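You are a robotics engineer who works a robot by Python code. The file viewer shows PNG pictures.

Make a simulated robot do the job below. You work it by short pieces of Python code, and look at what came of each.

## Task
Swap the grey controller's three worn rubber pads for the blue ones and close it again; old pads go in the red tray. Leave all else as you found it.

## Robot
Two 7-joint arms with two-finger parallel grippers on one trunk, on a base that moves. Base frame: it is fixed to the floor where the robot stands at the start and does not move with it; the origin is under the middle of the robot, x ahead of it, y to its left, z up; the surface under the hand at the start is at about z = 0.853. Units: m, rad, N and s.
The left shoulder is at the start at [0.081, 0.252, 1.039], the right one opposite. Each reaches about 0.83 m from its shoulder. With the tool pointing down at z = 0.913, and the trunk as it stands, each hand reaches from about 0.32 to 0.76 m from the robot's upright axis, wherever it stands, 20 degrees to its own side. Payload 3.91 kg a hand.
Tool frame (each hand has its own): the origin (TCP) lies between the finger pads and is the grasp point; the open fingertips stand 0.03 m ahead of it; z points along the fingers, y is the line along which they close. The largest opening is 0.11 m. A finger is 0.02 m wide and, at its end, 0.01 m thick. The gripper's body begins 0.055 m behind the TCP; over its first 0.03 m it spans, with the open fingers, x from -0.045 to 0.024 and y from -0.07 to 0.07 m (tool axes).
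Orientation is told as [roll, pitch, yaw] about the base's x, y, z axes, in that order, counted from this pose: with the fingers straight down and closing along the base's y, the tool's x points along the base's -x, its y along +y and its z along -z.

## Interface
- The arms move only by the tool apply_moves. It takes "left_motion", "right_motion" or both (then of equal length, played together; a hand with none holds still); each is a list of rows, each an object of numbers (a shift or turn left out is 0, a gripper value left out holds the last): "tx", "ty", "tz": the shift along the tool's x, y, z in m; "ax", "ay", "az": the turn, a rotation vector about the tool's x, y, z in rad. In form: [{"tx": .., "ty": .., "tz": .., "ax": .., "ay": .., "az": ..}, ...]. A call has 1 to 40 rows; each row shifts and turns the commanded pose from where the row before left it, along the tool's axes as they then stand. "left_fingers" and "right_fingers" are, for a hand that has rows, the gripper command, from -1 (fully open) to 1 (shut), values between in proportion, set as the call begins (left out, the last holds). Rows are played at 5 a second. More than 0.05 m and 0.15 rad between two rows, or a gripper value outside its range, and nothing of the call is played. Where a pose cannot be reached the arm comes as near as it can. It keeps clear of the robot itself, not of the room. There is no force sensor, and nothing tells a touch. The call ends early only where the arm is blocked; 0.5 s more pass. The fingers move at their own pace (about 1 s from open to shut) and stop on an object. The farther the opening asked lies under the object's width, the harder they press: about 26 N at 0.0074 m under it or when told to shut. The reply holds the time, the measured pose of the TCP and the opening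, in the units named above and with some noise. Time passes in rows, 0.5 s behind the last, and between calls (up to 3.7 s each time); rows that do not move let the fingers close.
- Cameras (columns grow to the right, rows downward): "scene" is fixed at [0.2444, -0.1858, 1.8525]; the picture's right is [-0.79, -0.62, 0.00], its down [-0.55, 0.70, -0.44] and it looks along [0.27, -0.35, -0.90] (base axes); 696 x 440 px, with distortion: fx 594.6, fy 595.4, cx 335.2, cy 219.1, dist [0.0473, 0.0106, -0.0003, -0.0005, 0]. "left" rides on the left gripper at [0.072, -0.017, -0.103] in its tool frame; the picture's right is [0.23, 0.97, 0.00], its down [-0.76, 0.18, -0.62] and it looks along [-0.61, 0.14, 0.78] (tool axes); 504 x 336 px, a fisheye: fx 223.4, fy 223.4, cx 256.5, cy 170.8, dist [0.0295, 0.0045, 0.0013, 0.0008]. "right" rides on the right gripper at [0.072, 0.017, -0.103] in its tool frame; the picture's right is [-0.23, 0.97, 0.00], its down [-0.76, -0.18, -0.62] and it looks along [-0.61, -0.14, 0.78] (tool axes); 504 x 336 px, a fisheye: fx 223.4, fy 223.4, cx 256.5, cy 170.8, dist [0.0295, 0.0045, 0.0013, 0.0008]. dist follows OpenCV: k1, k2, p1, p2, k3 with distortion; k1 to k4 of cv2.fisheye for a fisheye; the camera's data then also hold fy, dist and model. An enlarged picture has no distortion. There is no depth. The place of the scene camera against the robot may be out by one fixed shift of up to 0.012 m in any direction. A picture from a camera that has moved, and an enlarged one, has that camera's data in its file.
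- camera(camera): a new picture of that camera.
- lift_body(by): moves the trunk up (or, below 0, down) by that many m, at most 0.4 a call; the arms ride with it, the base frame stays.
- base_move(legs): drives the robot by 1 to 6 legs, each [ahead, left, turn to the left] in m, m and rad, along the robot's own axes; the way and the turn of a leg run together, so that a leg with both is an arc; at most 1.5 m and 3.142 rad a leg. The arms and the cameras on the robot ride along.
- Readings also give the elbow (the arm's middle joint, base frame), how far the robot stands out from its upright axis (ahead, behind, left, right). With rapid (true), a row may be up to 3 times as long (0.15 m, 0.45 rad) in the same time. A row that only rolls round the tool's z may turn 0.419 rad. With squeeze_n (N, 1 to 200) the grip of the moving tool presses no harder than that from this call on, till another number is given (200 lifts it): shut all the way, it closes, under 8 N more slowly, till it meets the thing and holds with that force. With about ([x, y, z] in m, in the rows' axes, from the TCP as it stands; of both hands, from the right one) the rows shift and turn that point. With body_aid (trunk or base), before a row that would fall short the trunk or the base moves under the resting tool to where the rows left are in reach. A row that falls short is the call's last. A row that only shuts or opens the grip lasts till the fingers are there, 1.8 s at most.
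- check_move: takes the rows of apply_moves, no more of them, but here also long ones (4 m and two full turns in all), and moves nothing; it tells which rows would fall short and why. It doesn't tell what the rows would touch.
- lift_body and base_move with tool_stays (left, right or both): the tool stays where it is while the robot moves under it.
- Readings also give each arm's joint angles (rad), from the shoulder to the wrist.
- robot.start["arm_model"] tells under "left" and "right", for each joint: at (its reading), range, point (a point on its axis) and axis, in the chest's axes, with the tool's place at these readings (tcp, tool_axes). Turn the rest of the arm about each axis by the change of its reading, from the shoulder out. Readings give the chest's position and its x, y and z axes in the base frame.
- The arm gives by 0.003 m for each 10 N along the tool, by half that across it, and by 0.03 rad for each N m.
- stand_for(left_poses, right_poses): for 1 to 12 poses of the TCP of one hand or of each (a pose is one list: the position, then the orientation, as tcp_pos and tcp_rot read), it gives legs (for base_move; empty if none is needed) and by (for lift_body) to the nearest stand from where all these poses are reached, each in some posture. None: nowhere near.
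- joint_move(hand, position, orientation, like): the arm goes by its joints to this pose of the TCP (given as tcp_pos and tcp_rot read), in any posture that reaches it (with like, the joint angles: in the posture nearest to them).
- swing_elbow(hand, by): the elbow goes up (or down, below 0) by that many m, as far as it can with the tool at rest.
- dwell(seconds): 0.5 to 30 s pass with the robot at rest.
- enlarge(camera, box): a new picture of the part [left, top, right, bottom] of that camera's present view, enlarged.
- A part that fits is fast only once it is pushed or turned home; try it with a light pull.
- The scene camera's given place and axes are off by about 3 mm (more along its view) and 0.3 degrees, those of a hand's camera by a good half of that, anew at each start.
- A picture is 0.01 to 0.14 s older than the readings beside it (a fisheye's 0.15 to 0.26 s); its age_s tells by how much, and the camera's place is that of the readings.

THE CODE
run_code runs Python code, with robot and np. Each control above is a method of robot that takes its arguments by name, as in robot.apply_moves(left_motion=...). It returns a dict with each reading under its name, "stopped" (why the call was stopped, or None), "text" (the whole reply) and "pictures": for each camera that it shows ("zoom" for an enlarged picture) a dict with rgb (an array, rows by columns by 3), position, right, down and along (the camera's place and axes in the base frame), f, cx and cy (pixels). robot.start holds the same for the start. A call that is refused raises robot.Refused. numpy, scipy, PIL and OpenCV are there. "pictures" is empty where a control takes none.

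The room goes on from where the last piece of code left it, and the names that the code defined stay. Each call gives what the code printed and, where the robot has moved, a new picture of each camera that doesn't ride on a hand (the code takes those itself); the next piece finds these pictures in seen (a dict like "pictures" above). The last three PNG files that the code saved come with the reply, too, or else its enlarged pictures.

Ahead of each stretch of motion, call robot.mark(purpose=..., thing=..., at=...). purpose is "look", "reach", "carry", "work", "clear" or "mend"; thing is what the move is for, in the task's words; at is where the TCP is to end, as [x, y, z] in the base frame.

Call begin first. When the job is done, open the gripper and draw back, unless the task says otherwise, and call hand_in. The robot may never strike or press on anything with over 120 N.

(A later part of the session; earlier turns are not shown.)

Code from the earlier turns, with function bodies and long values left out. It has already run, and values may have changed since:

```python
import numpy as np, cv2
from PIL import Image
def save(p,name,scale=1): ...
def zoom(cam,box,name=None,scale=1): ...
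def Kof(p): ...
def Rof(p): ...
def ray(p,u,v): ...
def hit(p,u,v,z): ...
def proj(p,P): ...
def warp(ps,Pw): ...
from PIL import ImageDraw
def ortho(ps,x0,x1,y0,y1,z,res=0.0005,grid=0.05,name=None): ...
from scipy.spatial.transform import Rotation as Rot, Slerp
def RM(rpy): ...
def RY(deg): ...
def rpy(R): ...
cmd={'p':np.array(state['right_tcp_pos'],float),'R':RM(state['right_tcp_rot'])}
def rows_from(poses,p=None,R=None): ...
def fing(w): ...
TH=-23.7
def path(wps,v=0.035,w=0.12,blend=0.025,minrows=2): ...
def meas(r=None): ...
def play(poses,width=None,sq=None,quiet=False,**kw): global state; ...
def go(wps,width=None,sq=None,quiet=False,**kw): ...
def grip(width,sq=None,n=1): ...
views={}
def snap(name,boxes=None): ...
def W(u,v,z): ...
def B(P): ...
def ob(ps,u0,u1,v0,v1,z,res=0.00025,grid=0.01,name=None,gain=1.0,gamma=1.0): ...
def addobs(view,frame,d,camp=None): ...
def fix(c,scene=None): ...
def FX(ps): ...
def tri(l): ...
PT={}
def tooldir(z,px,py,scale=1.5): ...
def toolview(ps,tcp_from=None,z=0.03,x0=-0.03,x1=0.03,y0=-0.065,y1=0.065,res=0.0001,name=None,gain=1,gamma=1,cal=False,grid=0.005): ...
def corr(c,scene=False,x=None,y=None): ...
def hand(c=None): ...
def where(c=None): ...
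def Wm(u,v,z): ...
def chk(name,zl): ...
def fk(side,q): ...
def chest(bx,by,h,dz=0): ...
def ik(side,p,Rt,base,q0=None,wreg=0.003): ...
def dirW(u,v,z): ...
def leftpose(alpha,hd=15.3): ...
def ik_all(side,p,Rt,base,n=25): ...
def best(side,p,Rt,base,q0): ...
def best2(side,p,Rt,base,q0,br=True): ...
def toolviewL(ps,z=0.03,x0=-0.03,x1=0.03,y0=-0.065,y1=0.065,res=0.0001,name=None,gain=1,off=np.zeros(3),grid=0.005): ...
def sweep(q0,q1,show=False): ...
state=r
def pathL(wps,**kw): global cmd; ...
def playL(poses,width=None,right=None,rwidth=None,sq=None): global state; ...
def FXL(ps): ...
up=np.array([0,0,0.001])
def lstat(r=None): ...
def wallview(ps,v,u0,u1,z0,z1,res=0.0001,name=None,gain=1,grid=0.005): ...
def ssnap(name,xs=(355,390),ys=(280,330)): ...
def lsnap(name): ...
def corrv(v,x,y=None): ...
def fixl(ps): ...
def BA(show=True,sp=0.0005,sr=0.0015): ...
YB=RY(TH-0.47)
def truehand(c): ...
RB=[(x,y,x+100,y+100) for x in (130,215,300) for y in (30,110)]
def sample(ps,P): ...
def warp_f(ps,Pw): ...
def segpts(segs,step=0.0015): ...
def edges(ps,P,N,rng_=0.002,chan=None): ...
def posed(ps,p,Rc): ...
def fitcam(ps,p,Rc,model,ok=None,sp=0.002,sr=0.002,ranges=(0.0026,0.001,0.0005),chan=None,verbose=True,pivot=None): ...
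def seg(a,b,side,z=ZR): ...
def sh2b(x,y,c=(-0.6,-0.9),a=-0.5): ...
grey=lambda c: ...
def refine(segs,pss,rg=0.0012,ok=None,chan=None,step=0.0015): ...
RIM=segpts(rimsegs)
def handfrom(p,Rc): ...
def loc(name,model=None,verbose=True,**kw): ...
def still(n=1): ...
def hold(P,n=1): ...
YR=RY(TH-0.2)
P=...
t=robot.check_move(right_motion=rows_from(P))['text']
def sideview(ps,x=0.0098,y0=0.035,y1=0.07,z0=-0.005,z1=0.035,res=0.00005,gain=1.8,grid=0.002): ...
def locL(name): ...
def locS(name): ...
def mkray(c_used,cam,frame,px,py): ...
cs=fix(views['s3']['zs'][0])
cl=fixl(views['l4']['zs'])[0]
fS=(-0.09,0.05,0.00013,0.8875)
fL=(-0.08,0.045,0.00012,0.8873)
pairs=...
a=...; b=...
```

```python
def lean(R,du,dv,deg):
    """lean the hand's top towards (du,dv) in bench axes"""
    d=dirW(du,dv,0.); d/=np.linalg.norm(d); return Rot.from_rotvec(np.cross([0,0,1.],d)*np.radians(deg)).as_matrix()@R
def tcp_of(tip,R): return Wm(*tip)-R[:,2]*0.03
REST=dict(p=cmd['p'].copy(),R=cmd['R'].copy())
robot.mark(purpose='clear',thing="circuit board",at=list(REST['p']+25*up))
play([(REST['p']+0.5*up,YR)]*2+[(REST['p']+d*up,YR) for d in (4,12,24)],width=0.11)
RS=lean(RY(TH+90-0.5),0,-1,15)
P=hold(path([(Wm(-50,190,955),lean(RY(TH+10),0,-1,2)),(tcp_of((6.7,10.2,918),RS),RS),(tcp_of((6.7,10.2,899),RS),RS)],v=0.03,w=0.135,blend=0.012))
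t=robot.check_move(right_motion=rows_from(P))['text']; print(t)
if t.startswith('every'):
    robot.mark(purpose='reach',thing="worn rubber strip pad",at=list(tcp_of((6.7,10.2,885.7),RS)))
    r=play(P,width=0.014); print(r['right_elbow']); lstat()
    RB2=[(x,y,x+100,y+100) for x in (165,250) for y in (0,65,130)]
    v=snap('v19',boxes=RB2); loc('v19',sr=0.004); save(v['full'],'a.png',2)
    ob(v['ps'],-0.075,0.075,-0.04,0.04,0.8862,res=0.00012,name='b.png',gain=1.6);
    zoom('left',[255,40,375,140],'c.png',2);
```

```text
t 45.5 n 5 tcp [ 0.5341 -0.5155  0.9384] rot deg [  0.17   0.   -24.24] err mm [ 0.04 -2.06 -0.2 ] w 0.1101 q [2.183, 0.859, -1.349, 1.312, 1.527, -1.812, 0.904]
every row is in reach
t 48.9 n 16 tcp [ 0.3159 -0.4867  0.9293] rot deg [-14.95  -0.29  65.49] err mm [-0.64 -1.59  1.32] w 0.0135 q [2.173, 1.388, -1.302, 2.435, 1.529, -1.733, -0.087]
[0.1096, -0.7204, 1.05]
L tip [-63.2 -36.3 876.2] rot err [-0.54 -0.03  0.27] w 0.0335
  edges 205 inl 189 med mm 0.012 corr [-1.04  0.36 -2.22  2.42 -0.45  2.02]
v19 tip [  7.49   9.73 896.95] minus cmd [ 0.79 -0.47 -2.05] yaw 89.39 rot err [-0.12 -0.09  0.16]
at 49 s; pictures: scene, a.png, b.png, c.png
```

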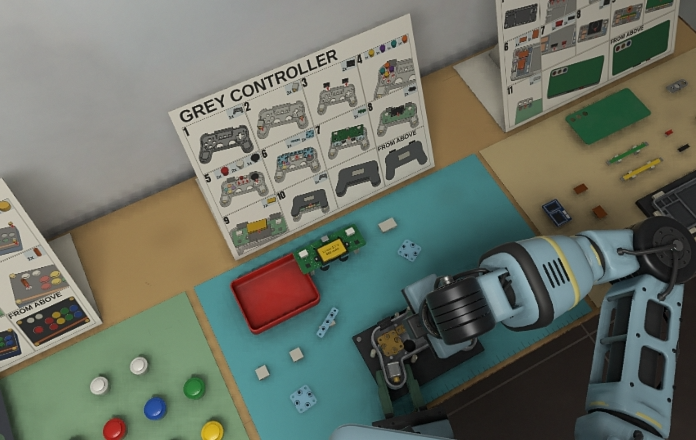

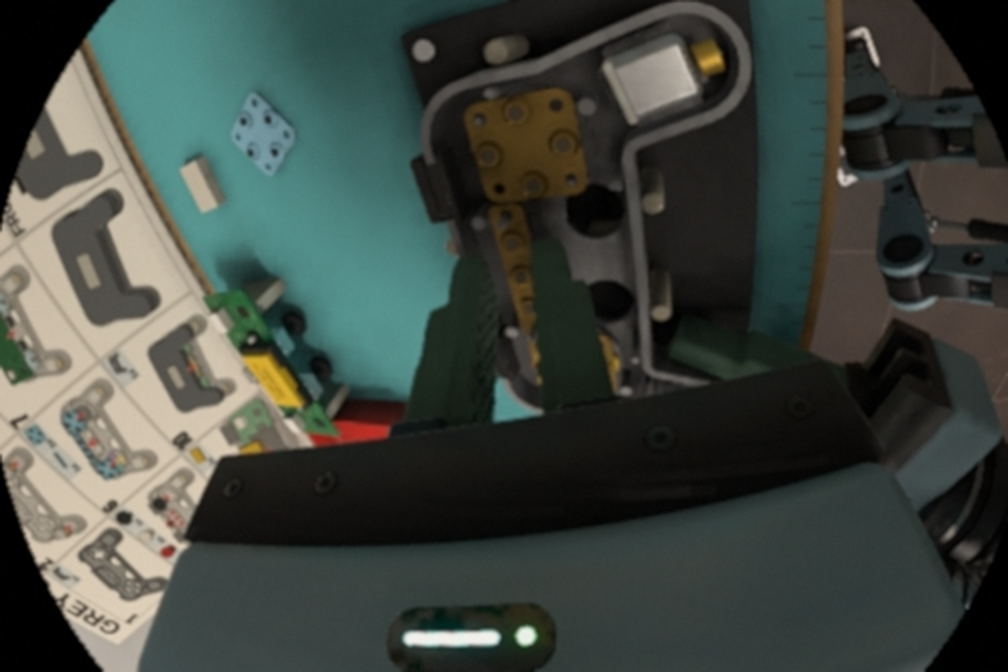

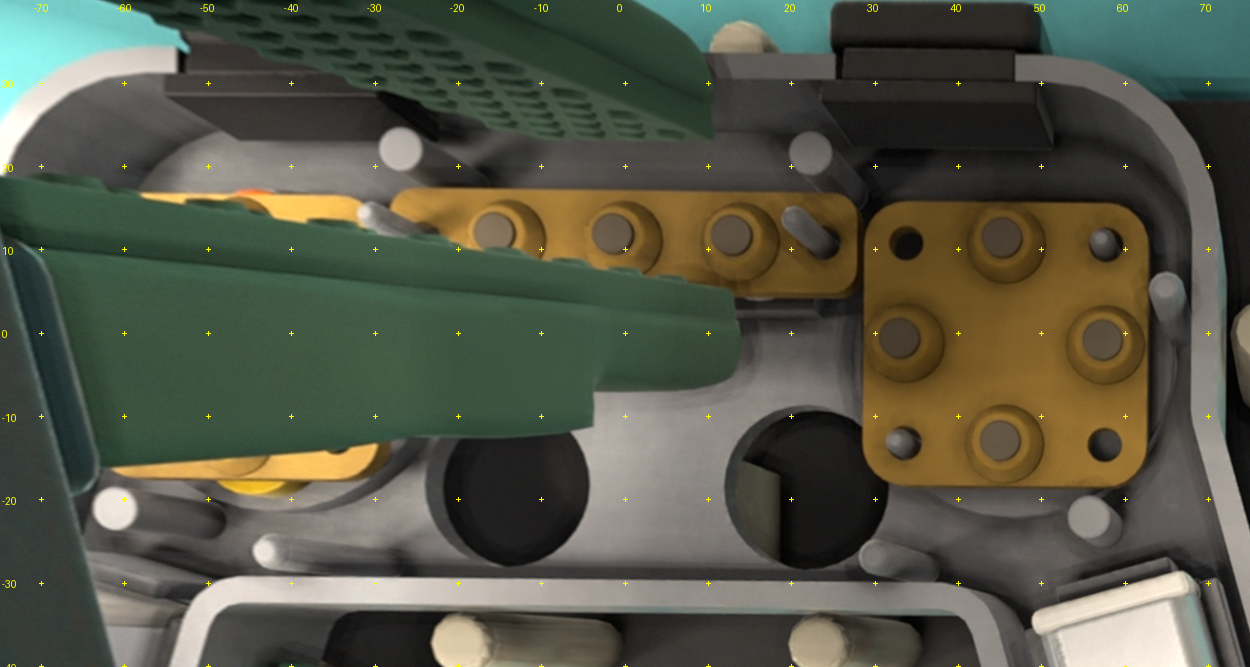

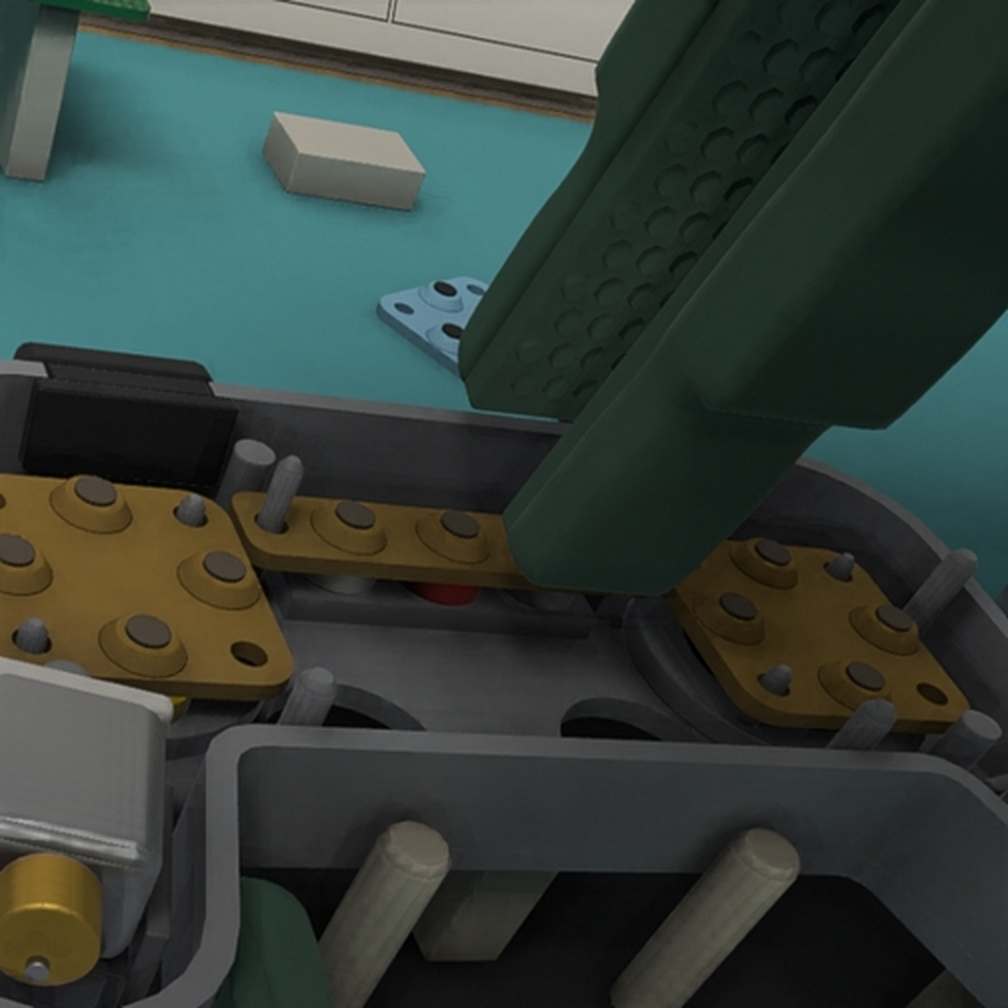

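```python
lsnap('l5'); locL('l5')
def lzoom(box,name='l5'):
    z=zoom('left',box); return posed([z],*views[name]['cam'])[0]
def draw(z,pts,scale=2,col=(255,0,0),im=None):
    im=im or Image.fromarray(np.clip(z['rgb']*1.6,0,255).astype(np.uint8)).resize((z['rgb'].shape[1]*scale,z['rgb'].shape[0]*scale),Image.LANCZOS); d=ImageDraw.Draw(im)
    for u,v_ in (proj(z,pts)+0.5)*scale-0.5: d.line([u-5,v_,u+5,v_],fill=col); d.line([u,v_-5,u,v_+5],fill=col)
    return im
ph,Rt=views['v19']['hand']
cor=np.array([ph+Rt@[sx*0.0098,sy*0.0078,0.03] for sx in(-1,1) for sy in (-1,1)])
z=lzoom([300,60,356,116]); draw(z,cor).save('a.png')
toolview(views['v19']['zs'],z=0.03,x0=-0.015,x1=0.015,y0=-0.022,y1=0.022,name='b.png',cal=True,gain=2,res=0.00005,grid=0.002);
```

```text
edges 262 inl 262 med mm 0.022 corr [ 0.48 -0.74 -0.84  0.69  2.11 -0.02]
at 49 s; pictures: a.png, b.png
```

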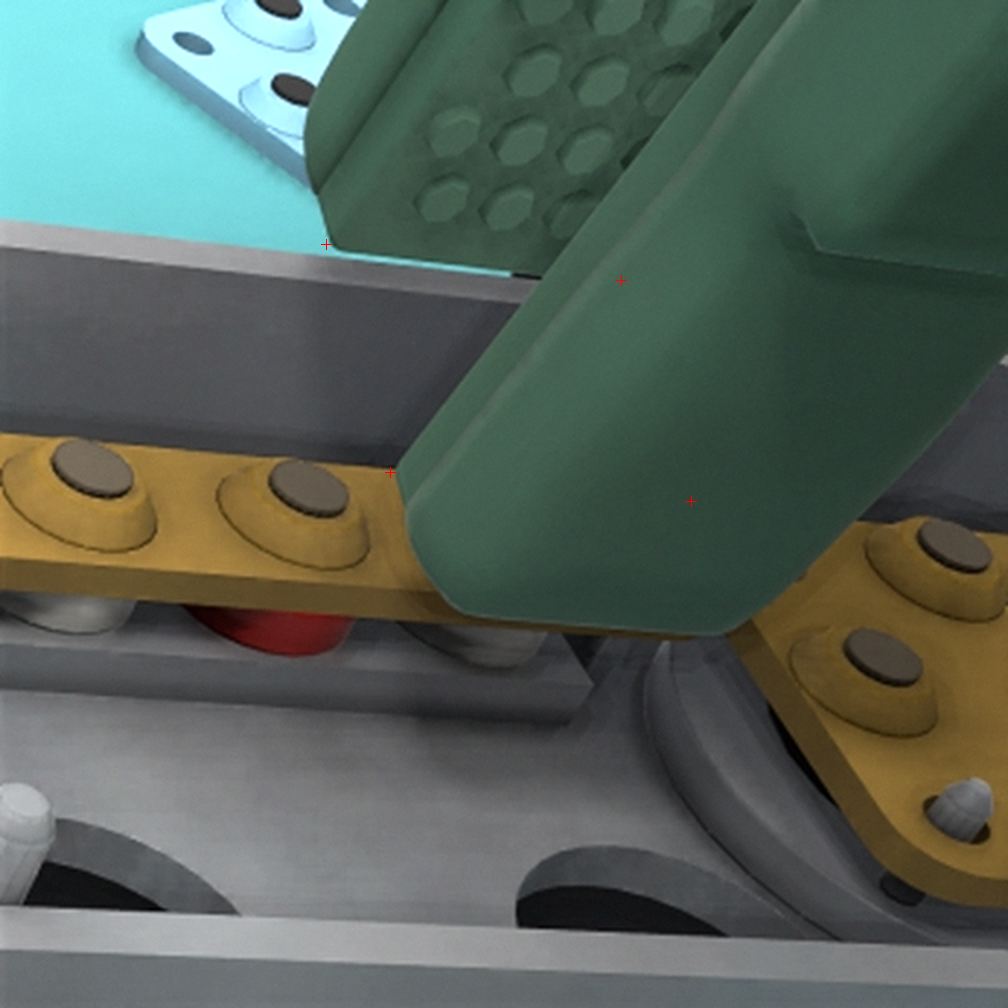

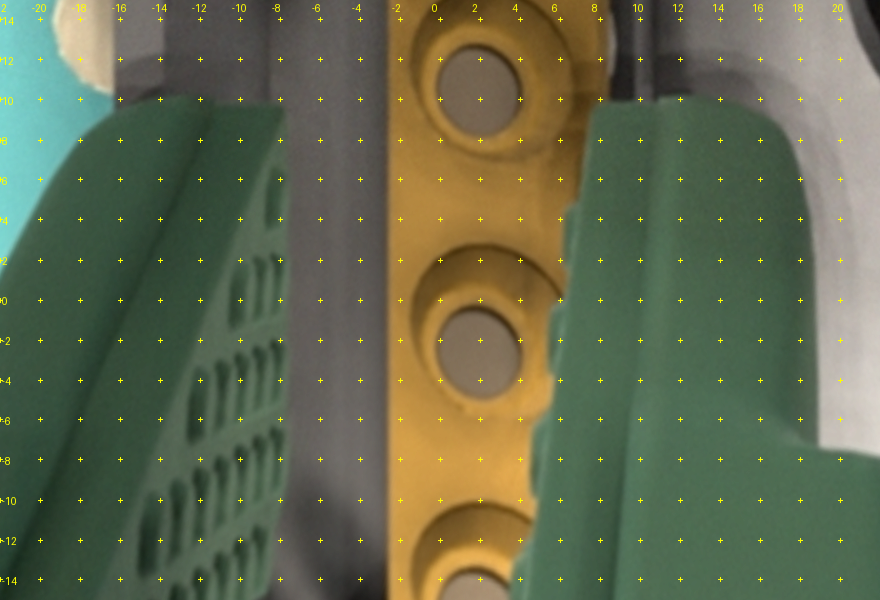

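```python
def tipnow(name):
    ph,Rt=views[name]['hand']; return B(ph+Rt[:,2]*0.03)*1e3
def cmdtip(): return B(cmd['p']+cmd['R'][:,2]*0.03)*1e3
def descend(name,target,steps,R=None,gain=(1,1,1)):
    """move so that the measured tip comes to target; sideways part first"""
    R=cmd['R'] if R is None else R; d=(np.array(target)-tipnow(name))*np.array(gain); c=cmdtip(); P=[]
    for i,k in enumerate(steps):
        a=min(1,(i+1)/2) if len(steps)>2 else 1
        P.append((tcp_of(c+d*np.array([a,a,k]),R),R))
    return hold(P)
play(descend('v19',(6.7,10.0,885.8),(0.25,0.6,0.85,1.0)))
v=snap('v20',boxes=RB2); loc('v20',sr=0.004)
toolview(v['zs'],z=0.03,x0=-0.015,x1=0.035,y0=-0.025,y1=0.025,name='b.png',cal=True,gain=2,res=0.00007);
zoom('left',[295,75,351,131],'a.png',2);
```

```text
t 50.1 n 5 tcp [ 0.3187 -0.4838  0.9168] rot deg [-14.9   -0.29  65.49] err mm [ 1.6   0.7  -0.03] w 0.0139 q [2.145, 1.384, -1.318, 2.44, 1.494, -1.709, -0.08]
  edges 169 inl 148 med mm 0.011 corr [-1.49  0.77 -0.64  4.33 -1.24  4.79]
v20 tip [  4.94  11.23 886.93] minus cmd [-0.97  0.76 -0.92] yaw 89.41 rot err [-0.15 -0.15  0.16]
at 50 s; pictures: scene, b.png, a.png
```

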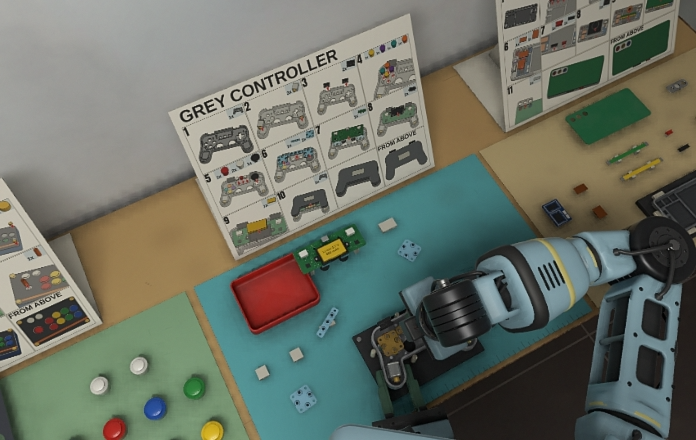

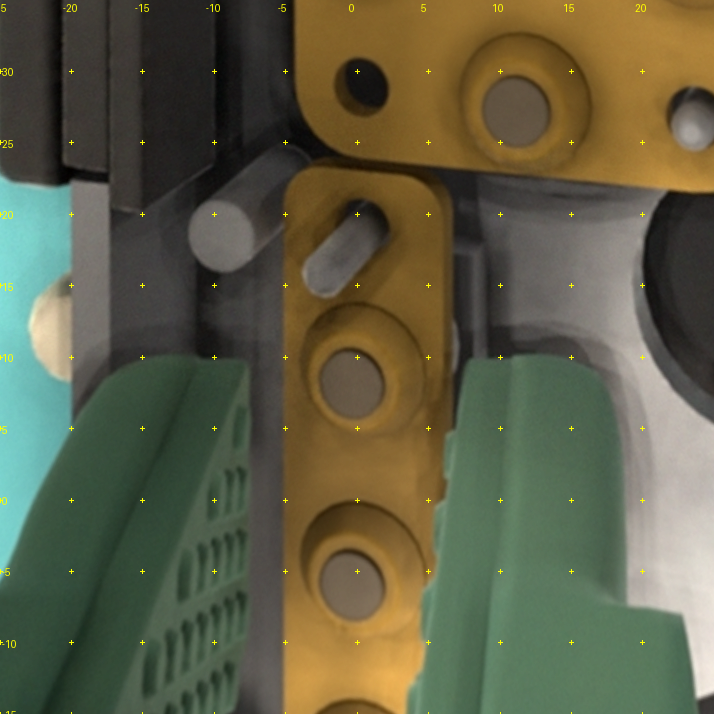

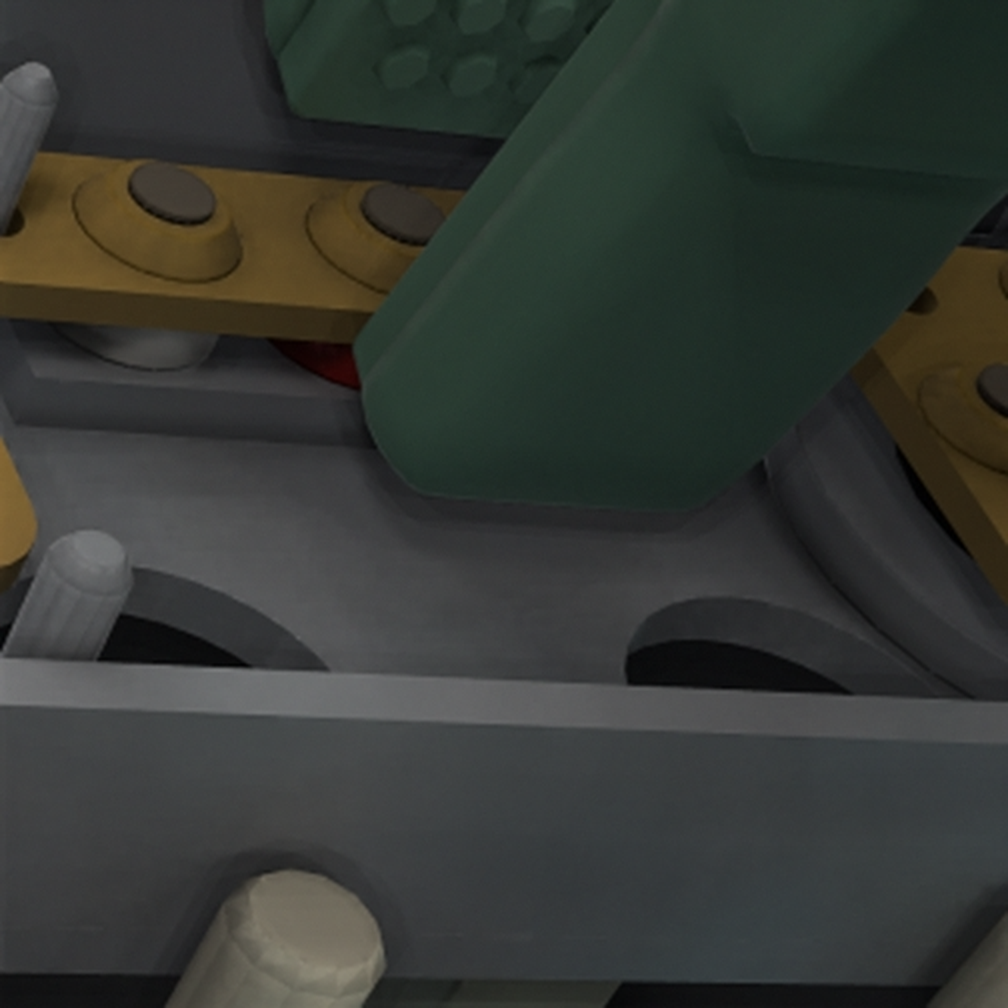

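```python
play(descend('v20',(5.6,10.05,885.75),(1.0,)))
v=snap('v21',boxes=RB2); loc('v21',sr=0.004);
```

```text
t 50.6 n 2 tcp [ 0.3169 -0.486   0.917 ] rot deg [-14.95  -0.29  65.49] err mm [ 1.15 -1.38  1.35] w 0.0139 q [2.143, 1.389, -1.319, 2.442, 1.491, -1.707, -0.082]
  edges 161 inl 143 med mm 0.013 corr [-0.26  2.16 -1.31  0.11 -0.01  3.47]
v21 tip [  5.68  11.16 885.81] minus cmd [-0.89  1.88 -0.86] yaw 89.36 rot err [-0.07  0.04  0.15]
at 51 s; pictures: scene, 394_zoom.png, 395_zoom.png, 396_zoom.png
```

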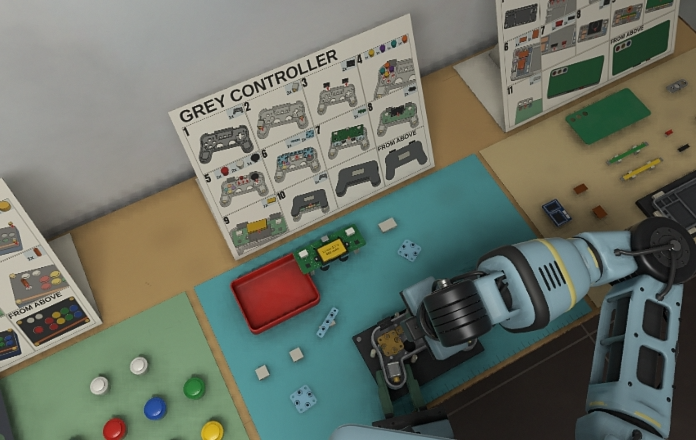

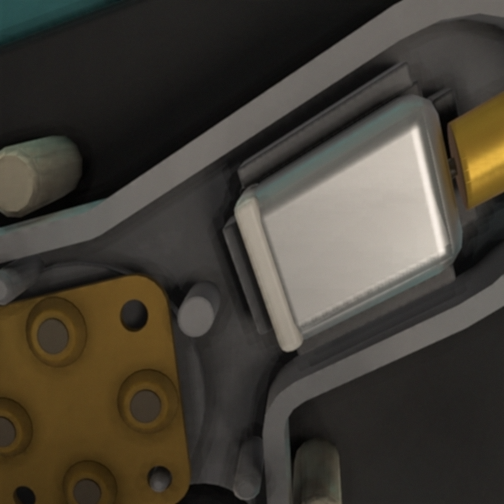

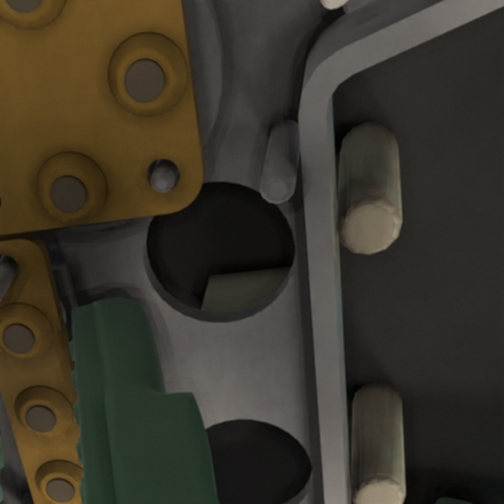

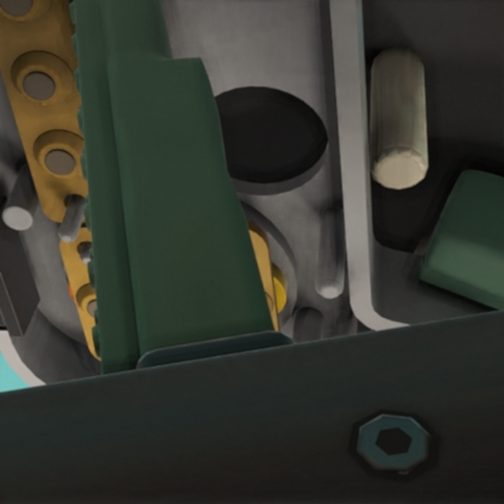

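```python
def rest(s=0.5):
    global state
    state=robot.dwell(seconds=s); print('t',state['t'],'read tip',np.round(B(meas()[0]+meas()[1][:,2]*0.03)*1e3,1),'w',state['right_grip_width'],state['right_joint angles'])
rest()
v=snap('v22',boxes=RB2); loc('v22',sr=0.004);
toolview(v['zs'],z=0.03,x0=-0.015,x1=0.035,y0=-0.025,y1=0.025,name='b.png',cal=True,gain=2,res=0.0001);
```

```text
t 51.1 read tip [  7.2  10.8 887.9] w 0.0139 [2.143, 1.389, -1.319, 2.442, 1.491, -1.707, -0.082]
  edges 173 inl 153 med mm 0.012 corr [-1.02  1.34 -2.35  0.11 -0.31  3.24]
v22 tip [  6.74  10.76 884.76] minus cmd [ 0.18  1.47 -1.91] yaw 89.35 rot err [-0.06  0.04  0.16]
at 51 s; pictures: scene, b.png
```

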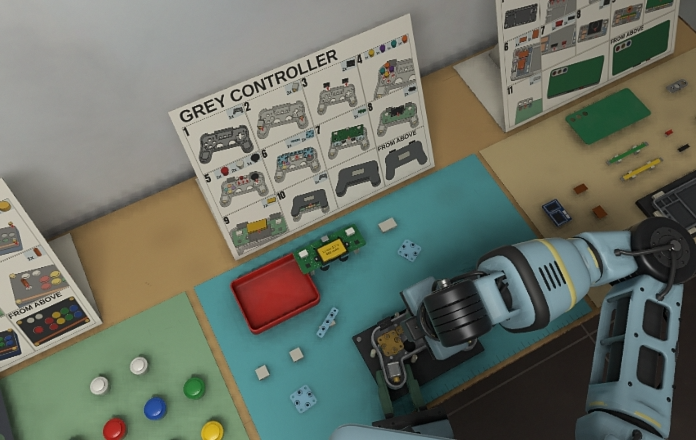

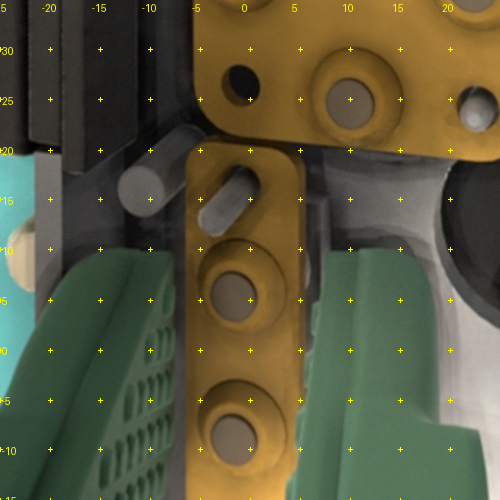

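```python
def look(name,boxes=None,wait=True,**kw):
    if wait: rest()
    v=snap(name,boxes=boxes or RB2); loc(name,sr=0.004,**kw); return v
play(descend('v22',(6.74,10.05,885.7),(1.0,))[:1])
v=look('v23')
toolview(v['zs'],z=0.03,x0=-0.015,x1=0.025,y0=-0.025,y1=0.025,name='b.png',cal=True,gain=2,res=0.0001);
```

```text
t 51.6 n 1 tcp [ 0.3156 -0.4844  0.9172] rot deg [-14.95  -0.29  65.49] err mm [ 0.49 -0.06  0.61] w 0.0139 q [2.145, 1.389, -1.316, 2.447, 1.494, -1.709, -0.077]
t 52.1 read tip [  6.3   9.1 888.2] w 0.0139 [2.145, 1.389, -1.316, 2.447, 1.494, -1.709, -0.077]
  edges 180 inl 158 med mm 0.014 corr [-1.91  1.43 -2.13  0.35 -0.25  1.83]
v23 tip [  6.27   9.1  885.65] minus cmd [-0.29  0.53 -1.96] yaw 89.35 rot err [-0.02  0.09  0.15]
at 52 s; pictures: scene, b.png
```

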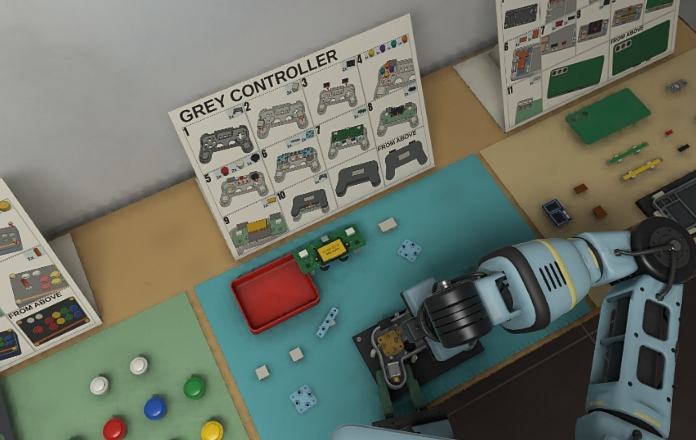

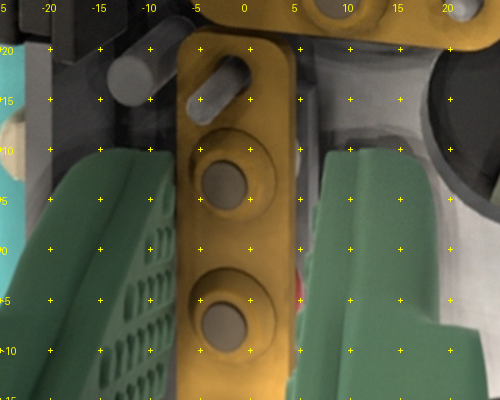

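```python
grip(0.0,sq=6)
v=look('v24')
toolview(v['zs'],z=0.03,x0=-0.015,x1=0.025,y0=-0.025,y1=0.025,name='b.png',cal=True,gain=2,res=0.00007);
zoom('left',[295,75,351,131],'a.png',1.6);
```

```text
t 57.3 n 1 tcp [ 0.3175 -0.4824  0.9176] rot deg [-15.24  -0.23  65.49] err mm [2.39 1.94 1.01] w 0.0082 q [2.145, 1.389, -1.314, 2.449, 1.492, -1.709, -0.077]
t 58.1 read tip [  3.8  10.1 888.7] w 0.0082 [2.145, 1.389, -1.314, 2.449, 1.492, -1.709, -0.077]
  edges 196 inl 176 med mm 0.011 corr [-0.29  0.03 -1.54  1.35 -3.87  1.77]
v24 tip [  6.14   9.38 887.56] minus cmd [-0.42  0.8  -0.05] yaw 89.35 rot err [ 0.4  -0.15  0.21]
at 64 s; pictures: scene, b.png, a.png
```

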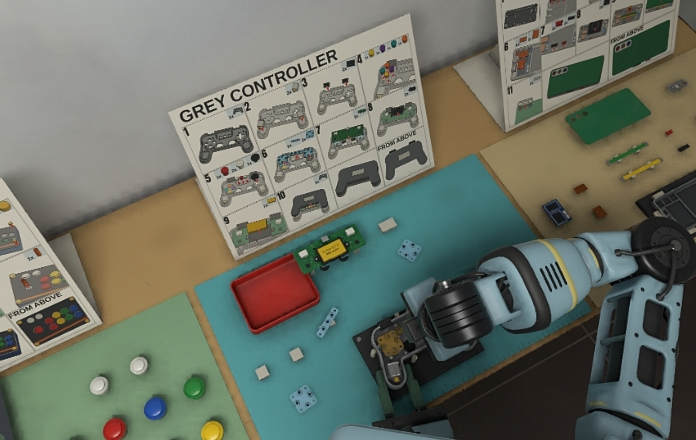

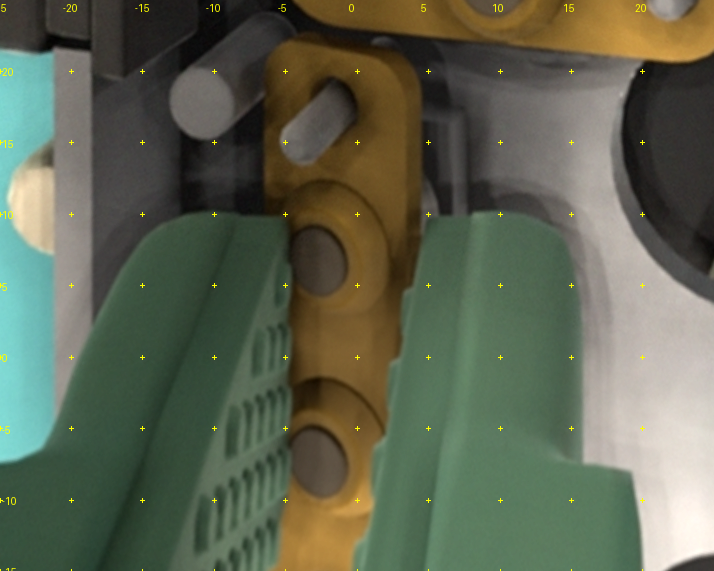

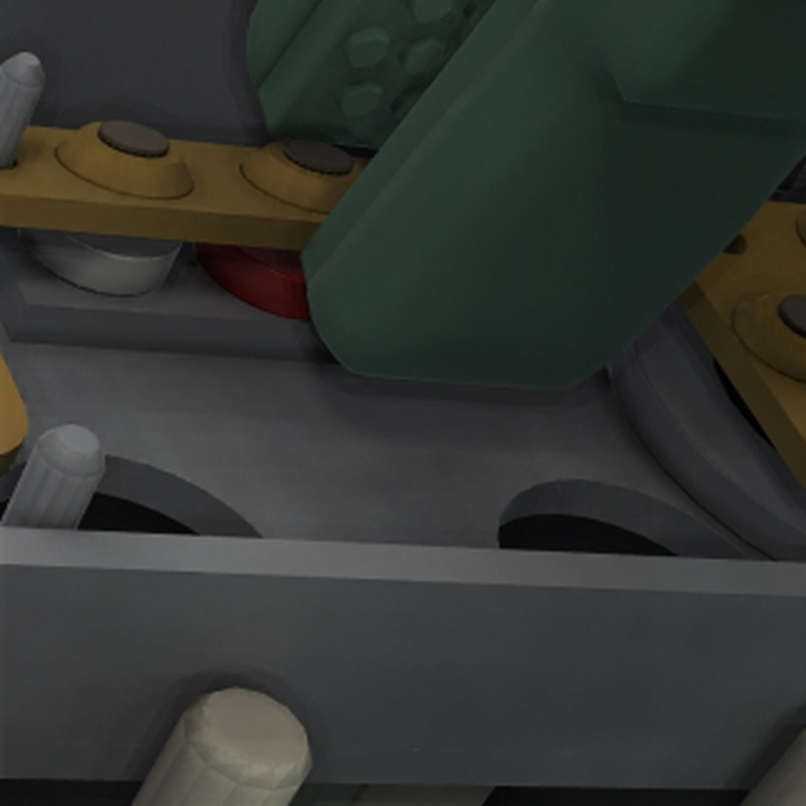

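```python
robot.mark(purpose='carry',thing="worn rubber strip pad, to the red tray",at=list(Wm(-160,165,892)))
c=cmdtip()
play([(tcp_of(c+np.array([0,0.3,d]),RS),RS) for d in (2,4,6.5)])
v=look('v25')
toolview(v['zs'],z=0.03,x0=-0.015,x1=0.025,y0=-0.025,y1=0.025,name='b.png',cal=True,gain=2,res=0.0001);
zoom('left',[275,65,365,135],'a.png',2);
```

```text
t 64.9 n 3 tcp [ 0.3162 -0.484   0.9241] rot deg [-14.95  -0.23  65.66] err mm [0.82 0.46 1.01] w 0.0001 q [2.154, 1.386, -1.302, 2.44, 1.513, -1.721, -0.082]
t 65.4 read tip [  5.8   9.3 895. ] w 0.0001 [2.154, 1.386, -1.304, 2.442, 1.513, -1.721, -0.08]
  edges 230 inl 211 med mm 0.013 corr [-1.41  0.09 -2.03  0.09 -3.78  2.39]
v25 tip [  6.08   9.33 892.38] minus cmd [-0.48  0.46 -1.74] yaw 89.43 rot err [ 0.12 -0.15  0.13]
at 65 s; pictures: scene, b.png, a.png
```

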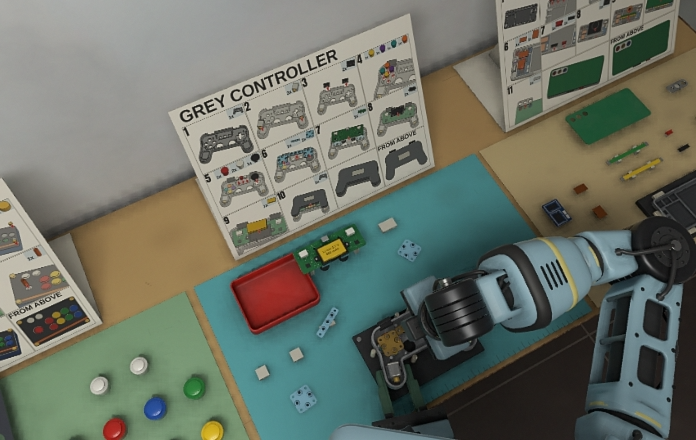

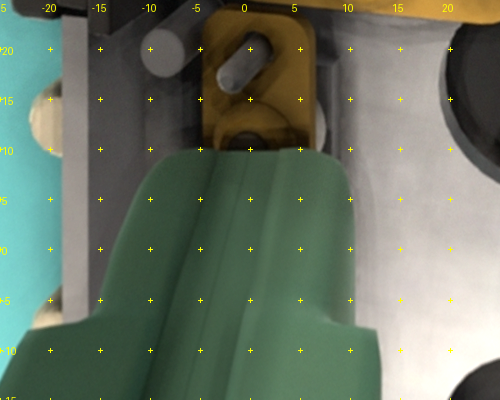

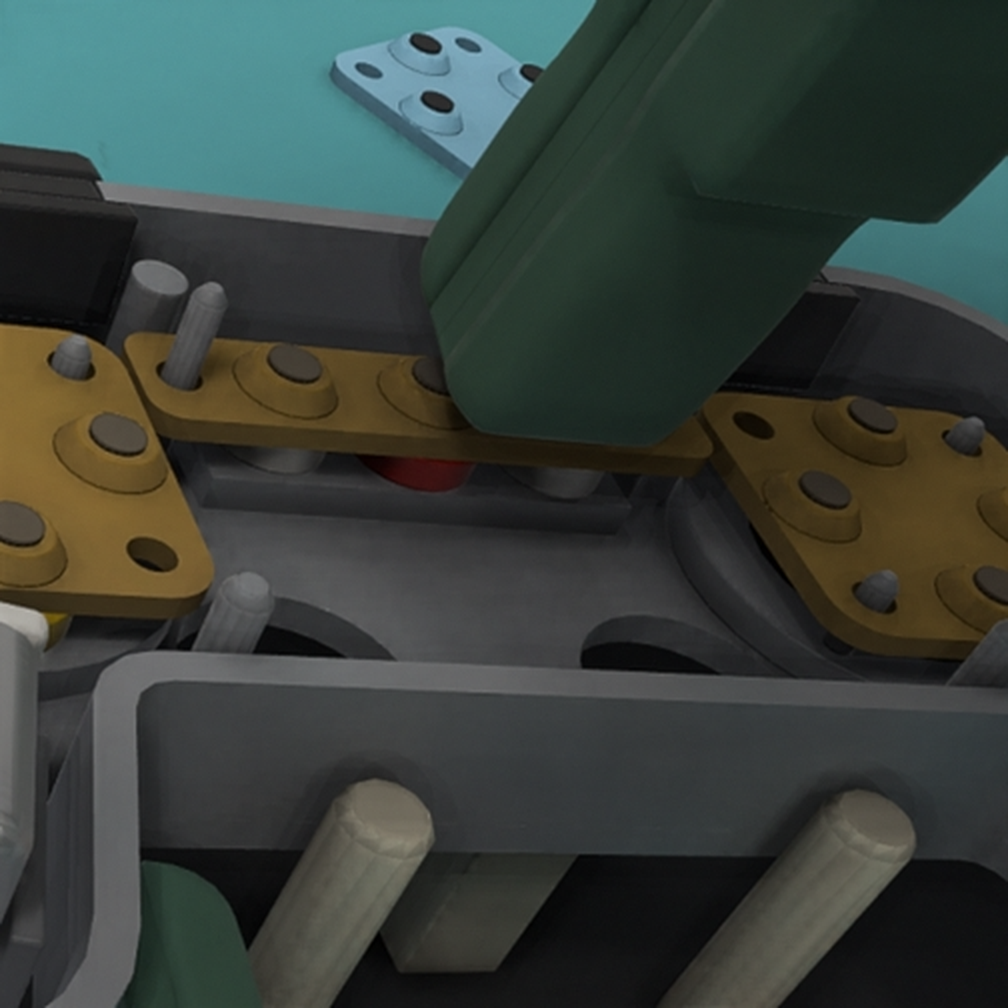

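```python
ob(views['v25']['ps'],0.005,0.07,-0.032,0.036,0.8862,res=0.00007,name='a.png',gain=1.8,grid=0.005);
```

```text
at 65 s; pictures: a.png
```

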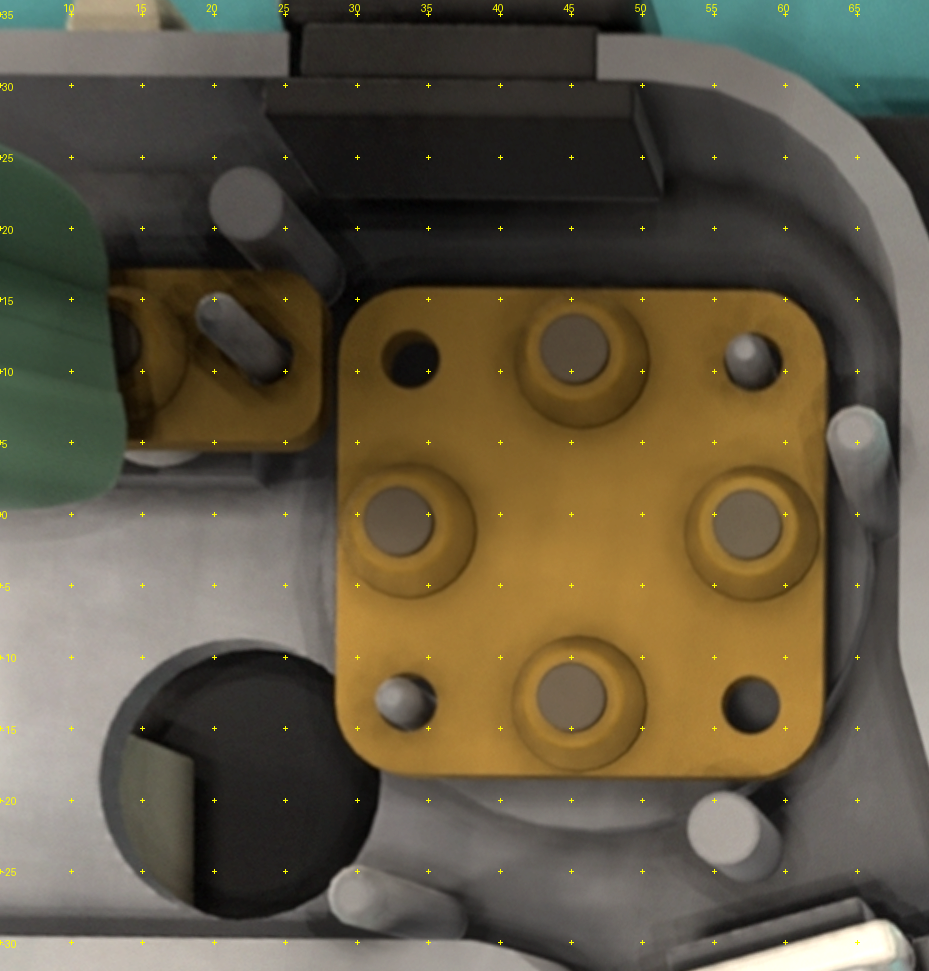

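```python
robot.mark(purpose='mend',thing="worn rubber strip pad, gripped anew by its long edges",at=list(tcp_of((6,10.9,883.8),RS)))
c=cmdtip(); d=np.array([6.0,10.95,883.8])-tipnow('v25')
play([(tcp_of(c+d*np.array([1,a,k]),RS),RS) for a,k in ((0.5,0),(1,0.05),(1,0.4),(1,0.75),(1,1))],width=0.0145)
v=look('v26')
toolview(v['zs'],z=0.03,x0=-0.015,x1=0.025,y0=-0.025,y1=0.025,name='b.png',cal=True,gain=2,res=0.00007);
zoom('left',[295,75,351,131],'a.png',1.6);
```

```text
t 67.1 n 5 tcp [ 0.3182 -0.486   0.9152] rot deg [-14.95  -0.23  65.66] err mm [ 1.31 -0.97  0.69] w 0.0151 q [2.133, 1.386, -1.312, 2.442, 1.487, -1.705, -0.08]
t 67.6 read tip [  6.8  12.1 886.2] w 0.0151 [2.133, 1.386, -1.312, 2.442, 1.487, -1.703, -0.08]
  edges 179 inl 160 med mm 0.013 corr [-0.92  0.42 -2.16  0.15 -0.34  3.  ]
v26 tip [  5.19  10.69 884.08] minus cmd [-1.29  0.2  -1.45] yaw 89.42 rot err [-0.12 -0.03  0.11]
at 68 s; pictures: scene, b.png, a.png
```

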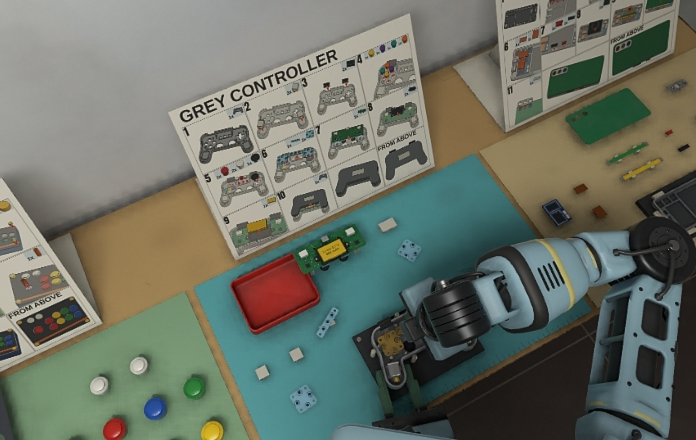

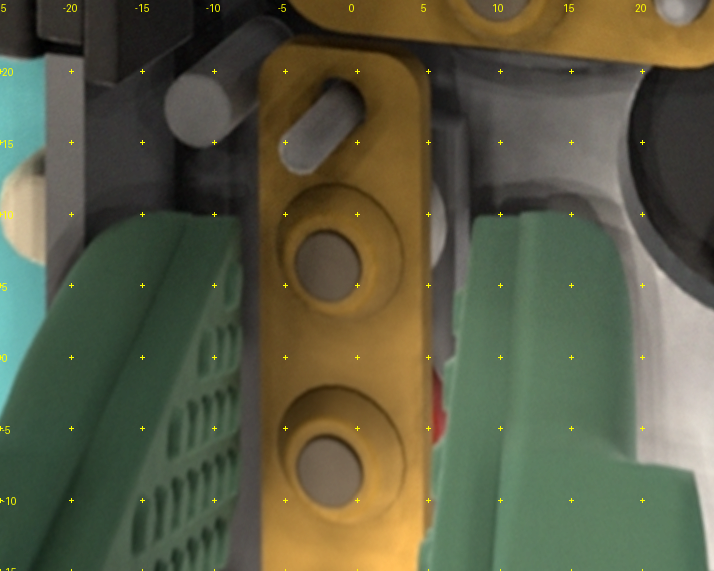

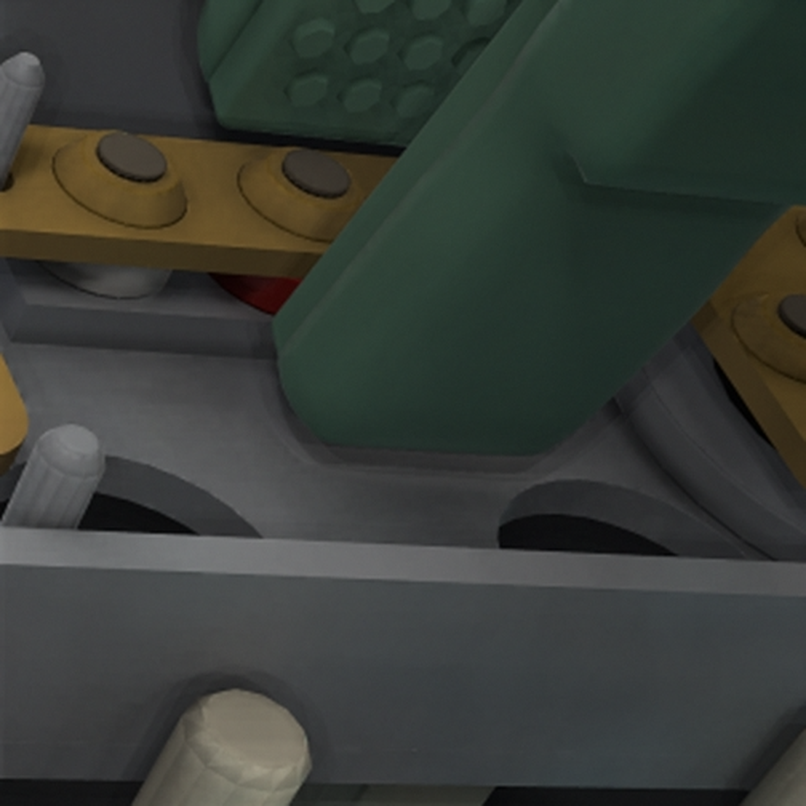

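```python
c=cmdtip()
play([(tcp_of(c+np.array([0,0,-0.75]),RS),RS)]*2)
grip(0.0,sq=10)
v=look('v27')
toolview(v['zs'],z=0.03,x0=-0.015,x1=0.025,y0=-0.025,y1=0.025,name='b.png',cal=True,gain=2,res=0.00007);
zoom('left',[295,75,351,131],'a.png',1.6);
```

```text
t 68.1 n 2 tcp [ 0.3173 -0.4842  0.9148] rot deg [-14.95  -0.23  65.66] err mm [0.41 0.83 1.04] w 0.0151 q [2.129, 1.389, -1.314, 2.443, 1.485, -1.702, -0.082]
t 68.7 n 1 tcp [ 0.3176 -0.4842  0.9147] rot deg [-14.84  -0.4   65.55] err mm [0.71 0.83 0.94] w 0.0112 q [2.129, 1.389, -1.314, 2.442, 1.485, -1.7, -0.084]
t 69.2 read tip [  5.4  10.8 885.7] w 0.0111 [2.129, 1.391, -1.312, 2.442, 1.485, -1.698, -0.084]
  edges 180 inl 162 med mm 0.011 corr [-0.47  2.37 -1.58  0.12 -0.29  2.93]
v27 tip [  5.44  10.92 883.33] minus cmd [-1.05  0.42 -1.45] yaw 89.44 rot err [-0.06 -0.21  0.13]
at 69 s; pictures: scene, b.png, a.png
```

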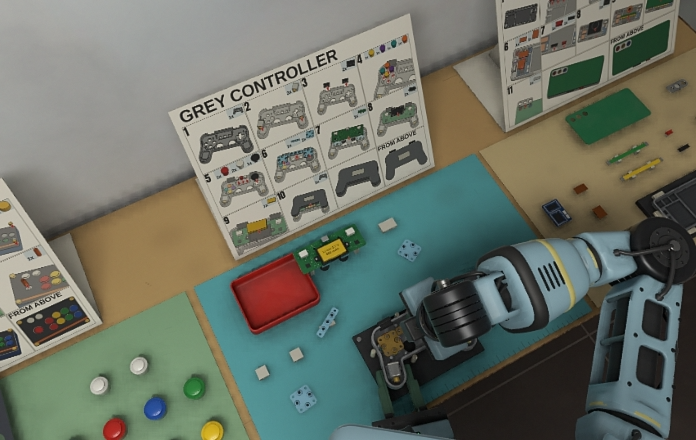

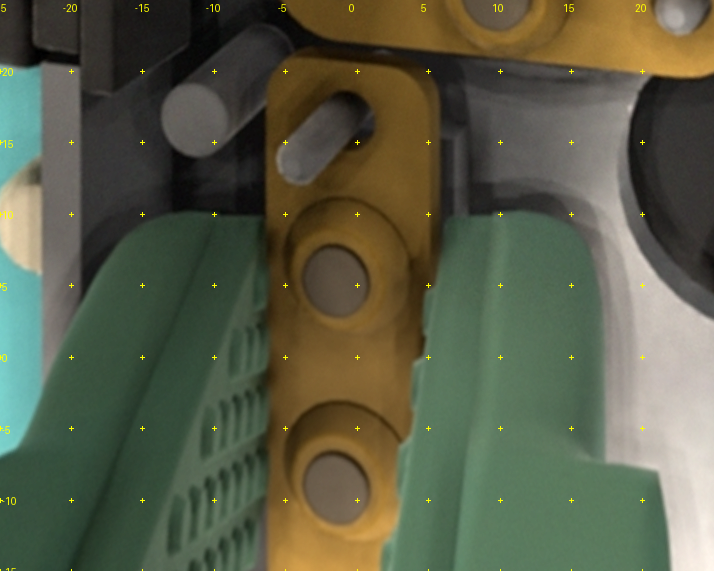

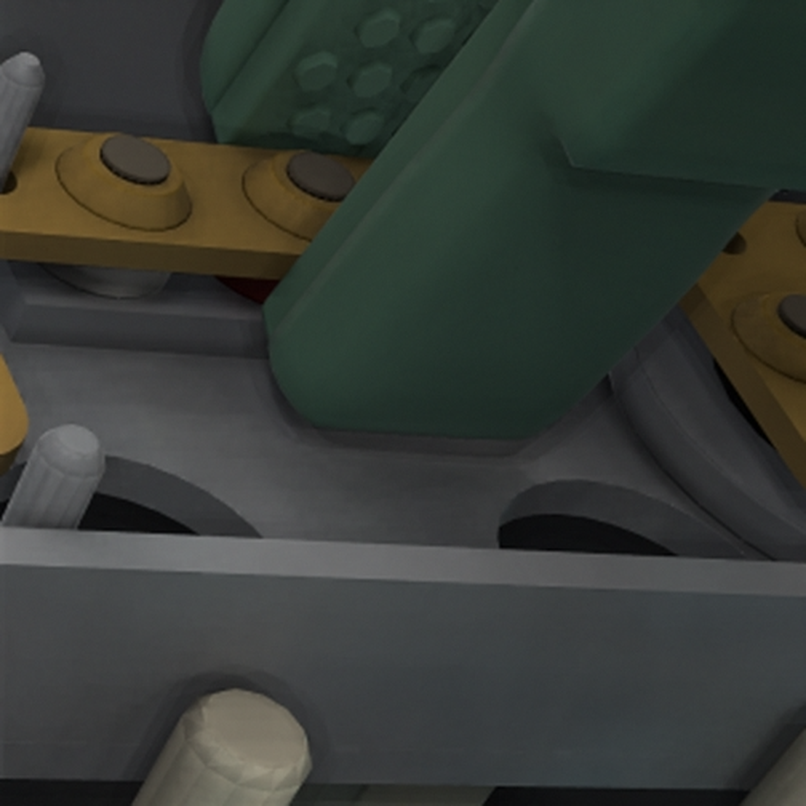

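```python
robot.mark(purpose='carry',thing="worn rubber strip pad, to the red tray",at=list(Wm(-160,150,892)))
c=cmdtip()
play([(tcp_of(c+np.array([-0.2,0,d]),RS),RS) for d in (1.5,4,7,10,14)])
v=look('v28')
toolview(v['zs'],z=0.03,x0=-0.015,x1=0.035,y0=-0.025,y1=0.025,name='b.png',cal=True,gain=2,res=0.0001);
zoom('left',[275,55,365,135],'a.png',1.6);
```

```text
t 70.6 n 5 tcp [ 0.3167 -0.4846  0.9289] rot deg [-14.84  -0.4   65.55] err mm [-0.27  0.25  1.14] w 0.0111 q [2.154, 1.382, -1.285, 2.433, 1.525, -1.733, -0.086]
t 71.1 read tip [  5.9  10.1 899.7] w 0.0111 [2.154, 1.382, -1.285, 2.433, 1.525, -1.731, -0.086]
  edges 202 inl 186 med mm 0.014 corr [ 0.15 -0.02 -1.55  0.49 -4.21  2.69]
v28 tip [  5.98  10.4  897.07] minus cmd [-0.3  -0.09 -1.72] yaw 89.41 rot err [ 0.08 -0.21  0.17]
at 71 s; pictures: scene, b.png, a.png
```

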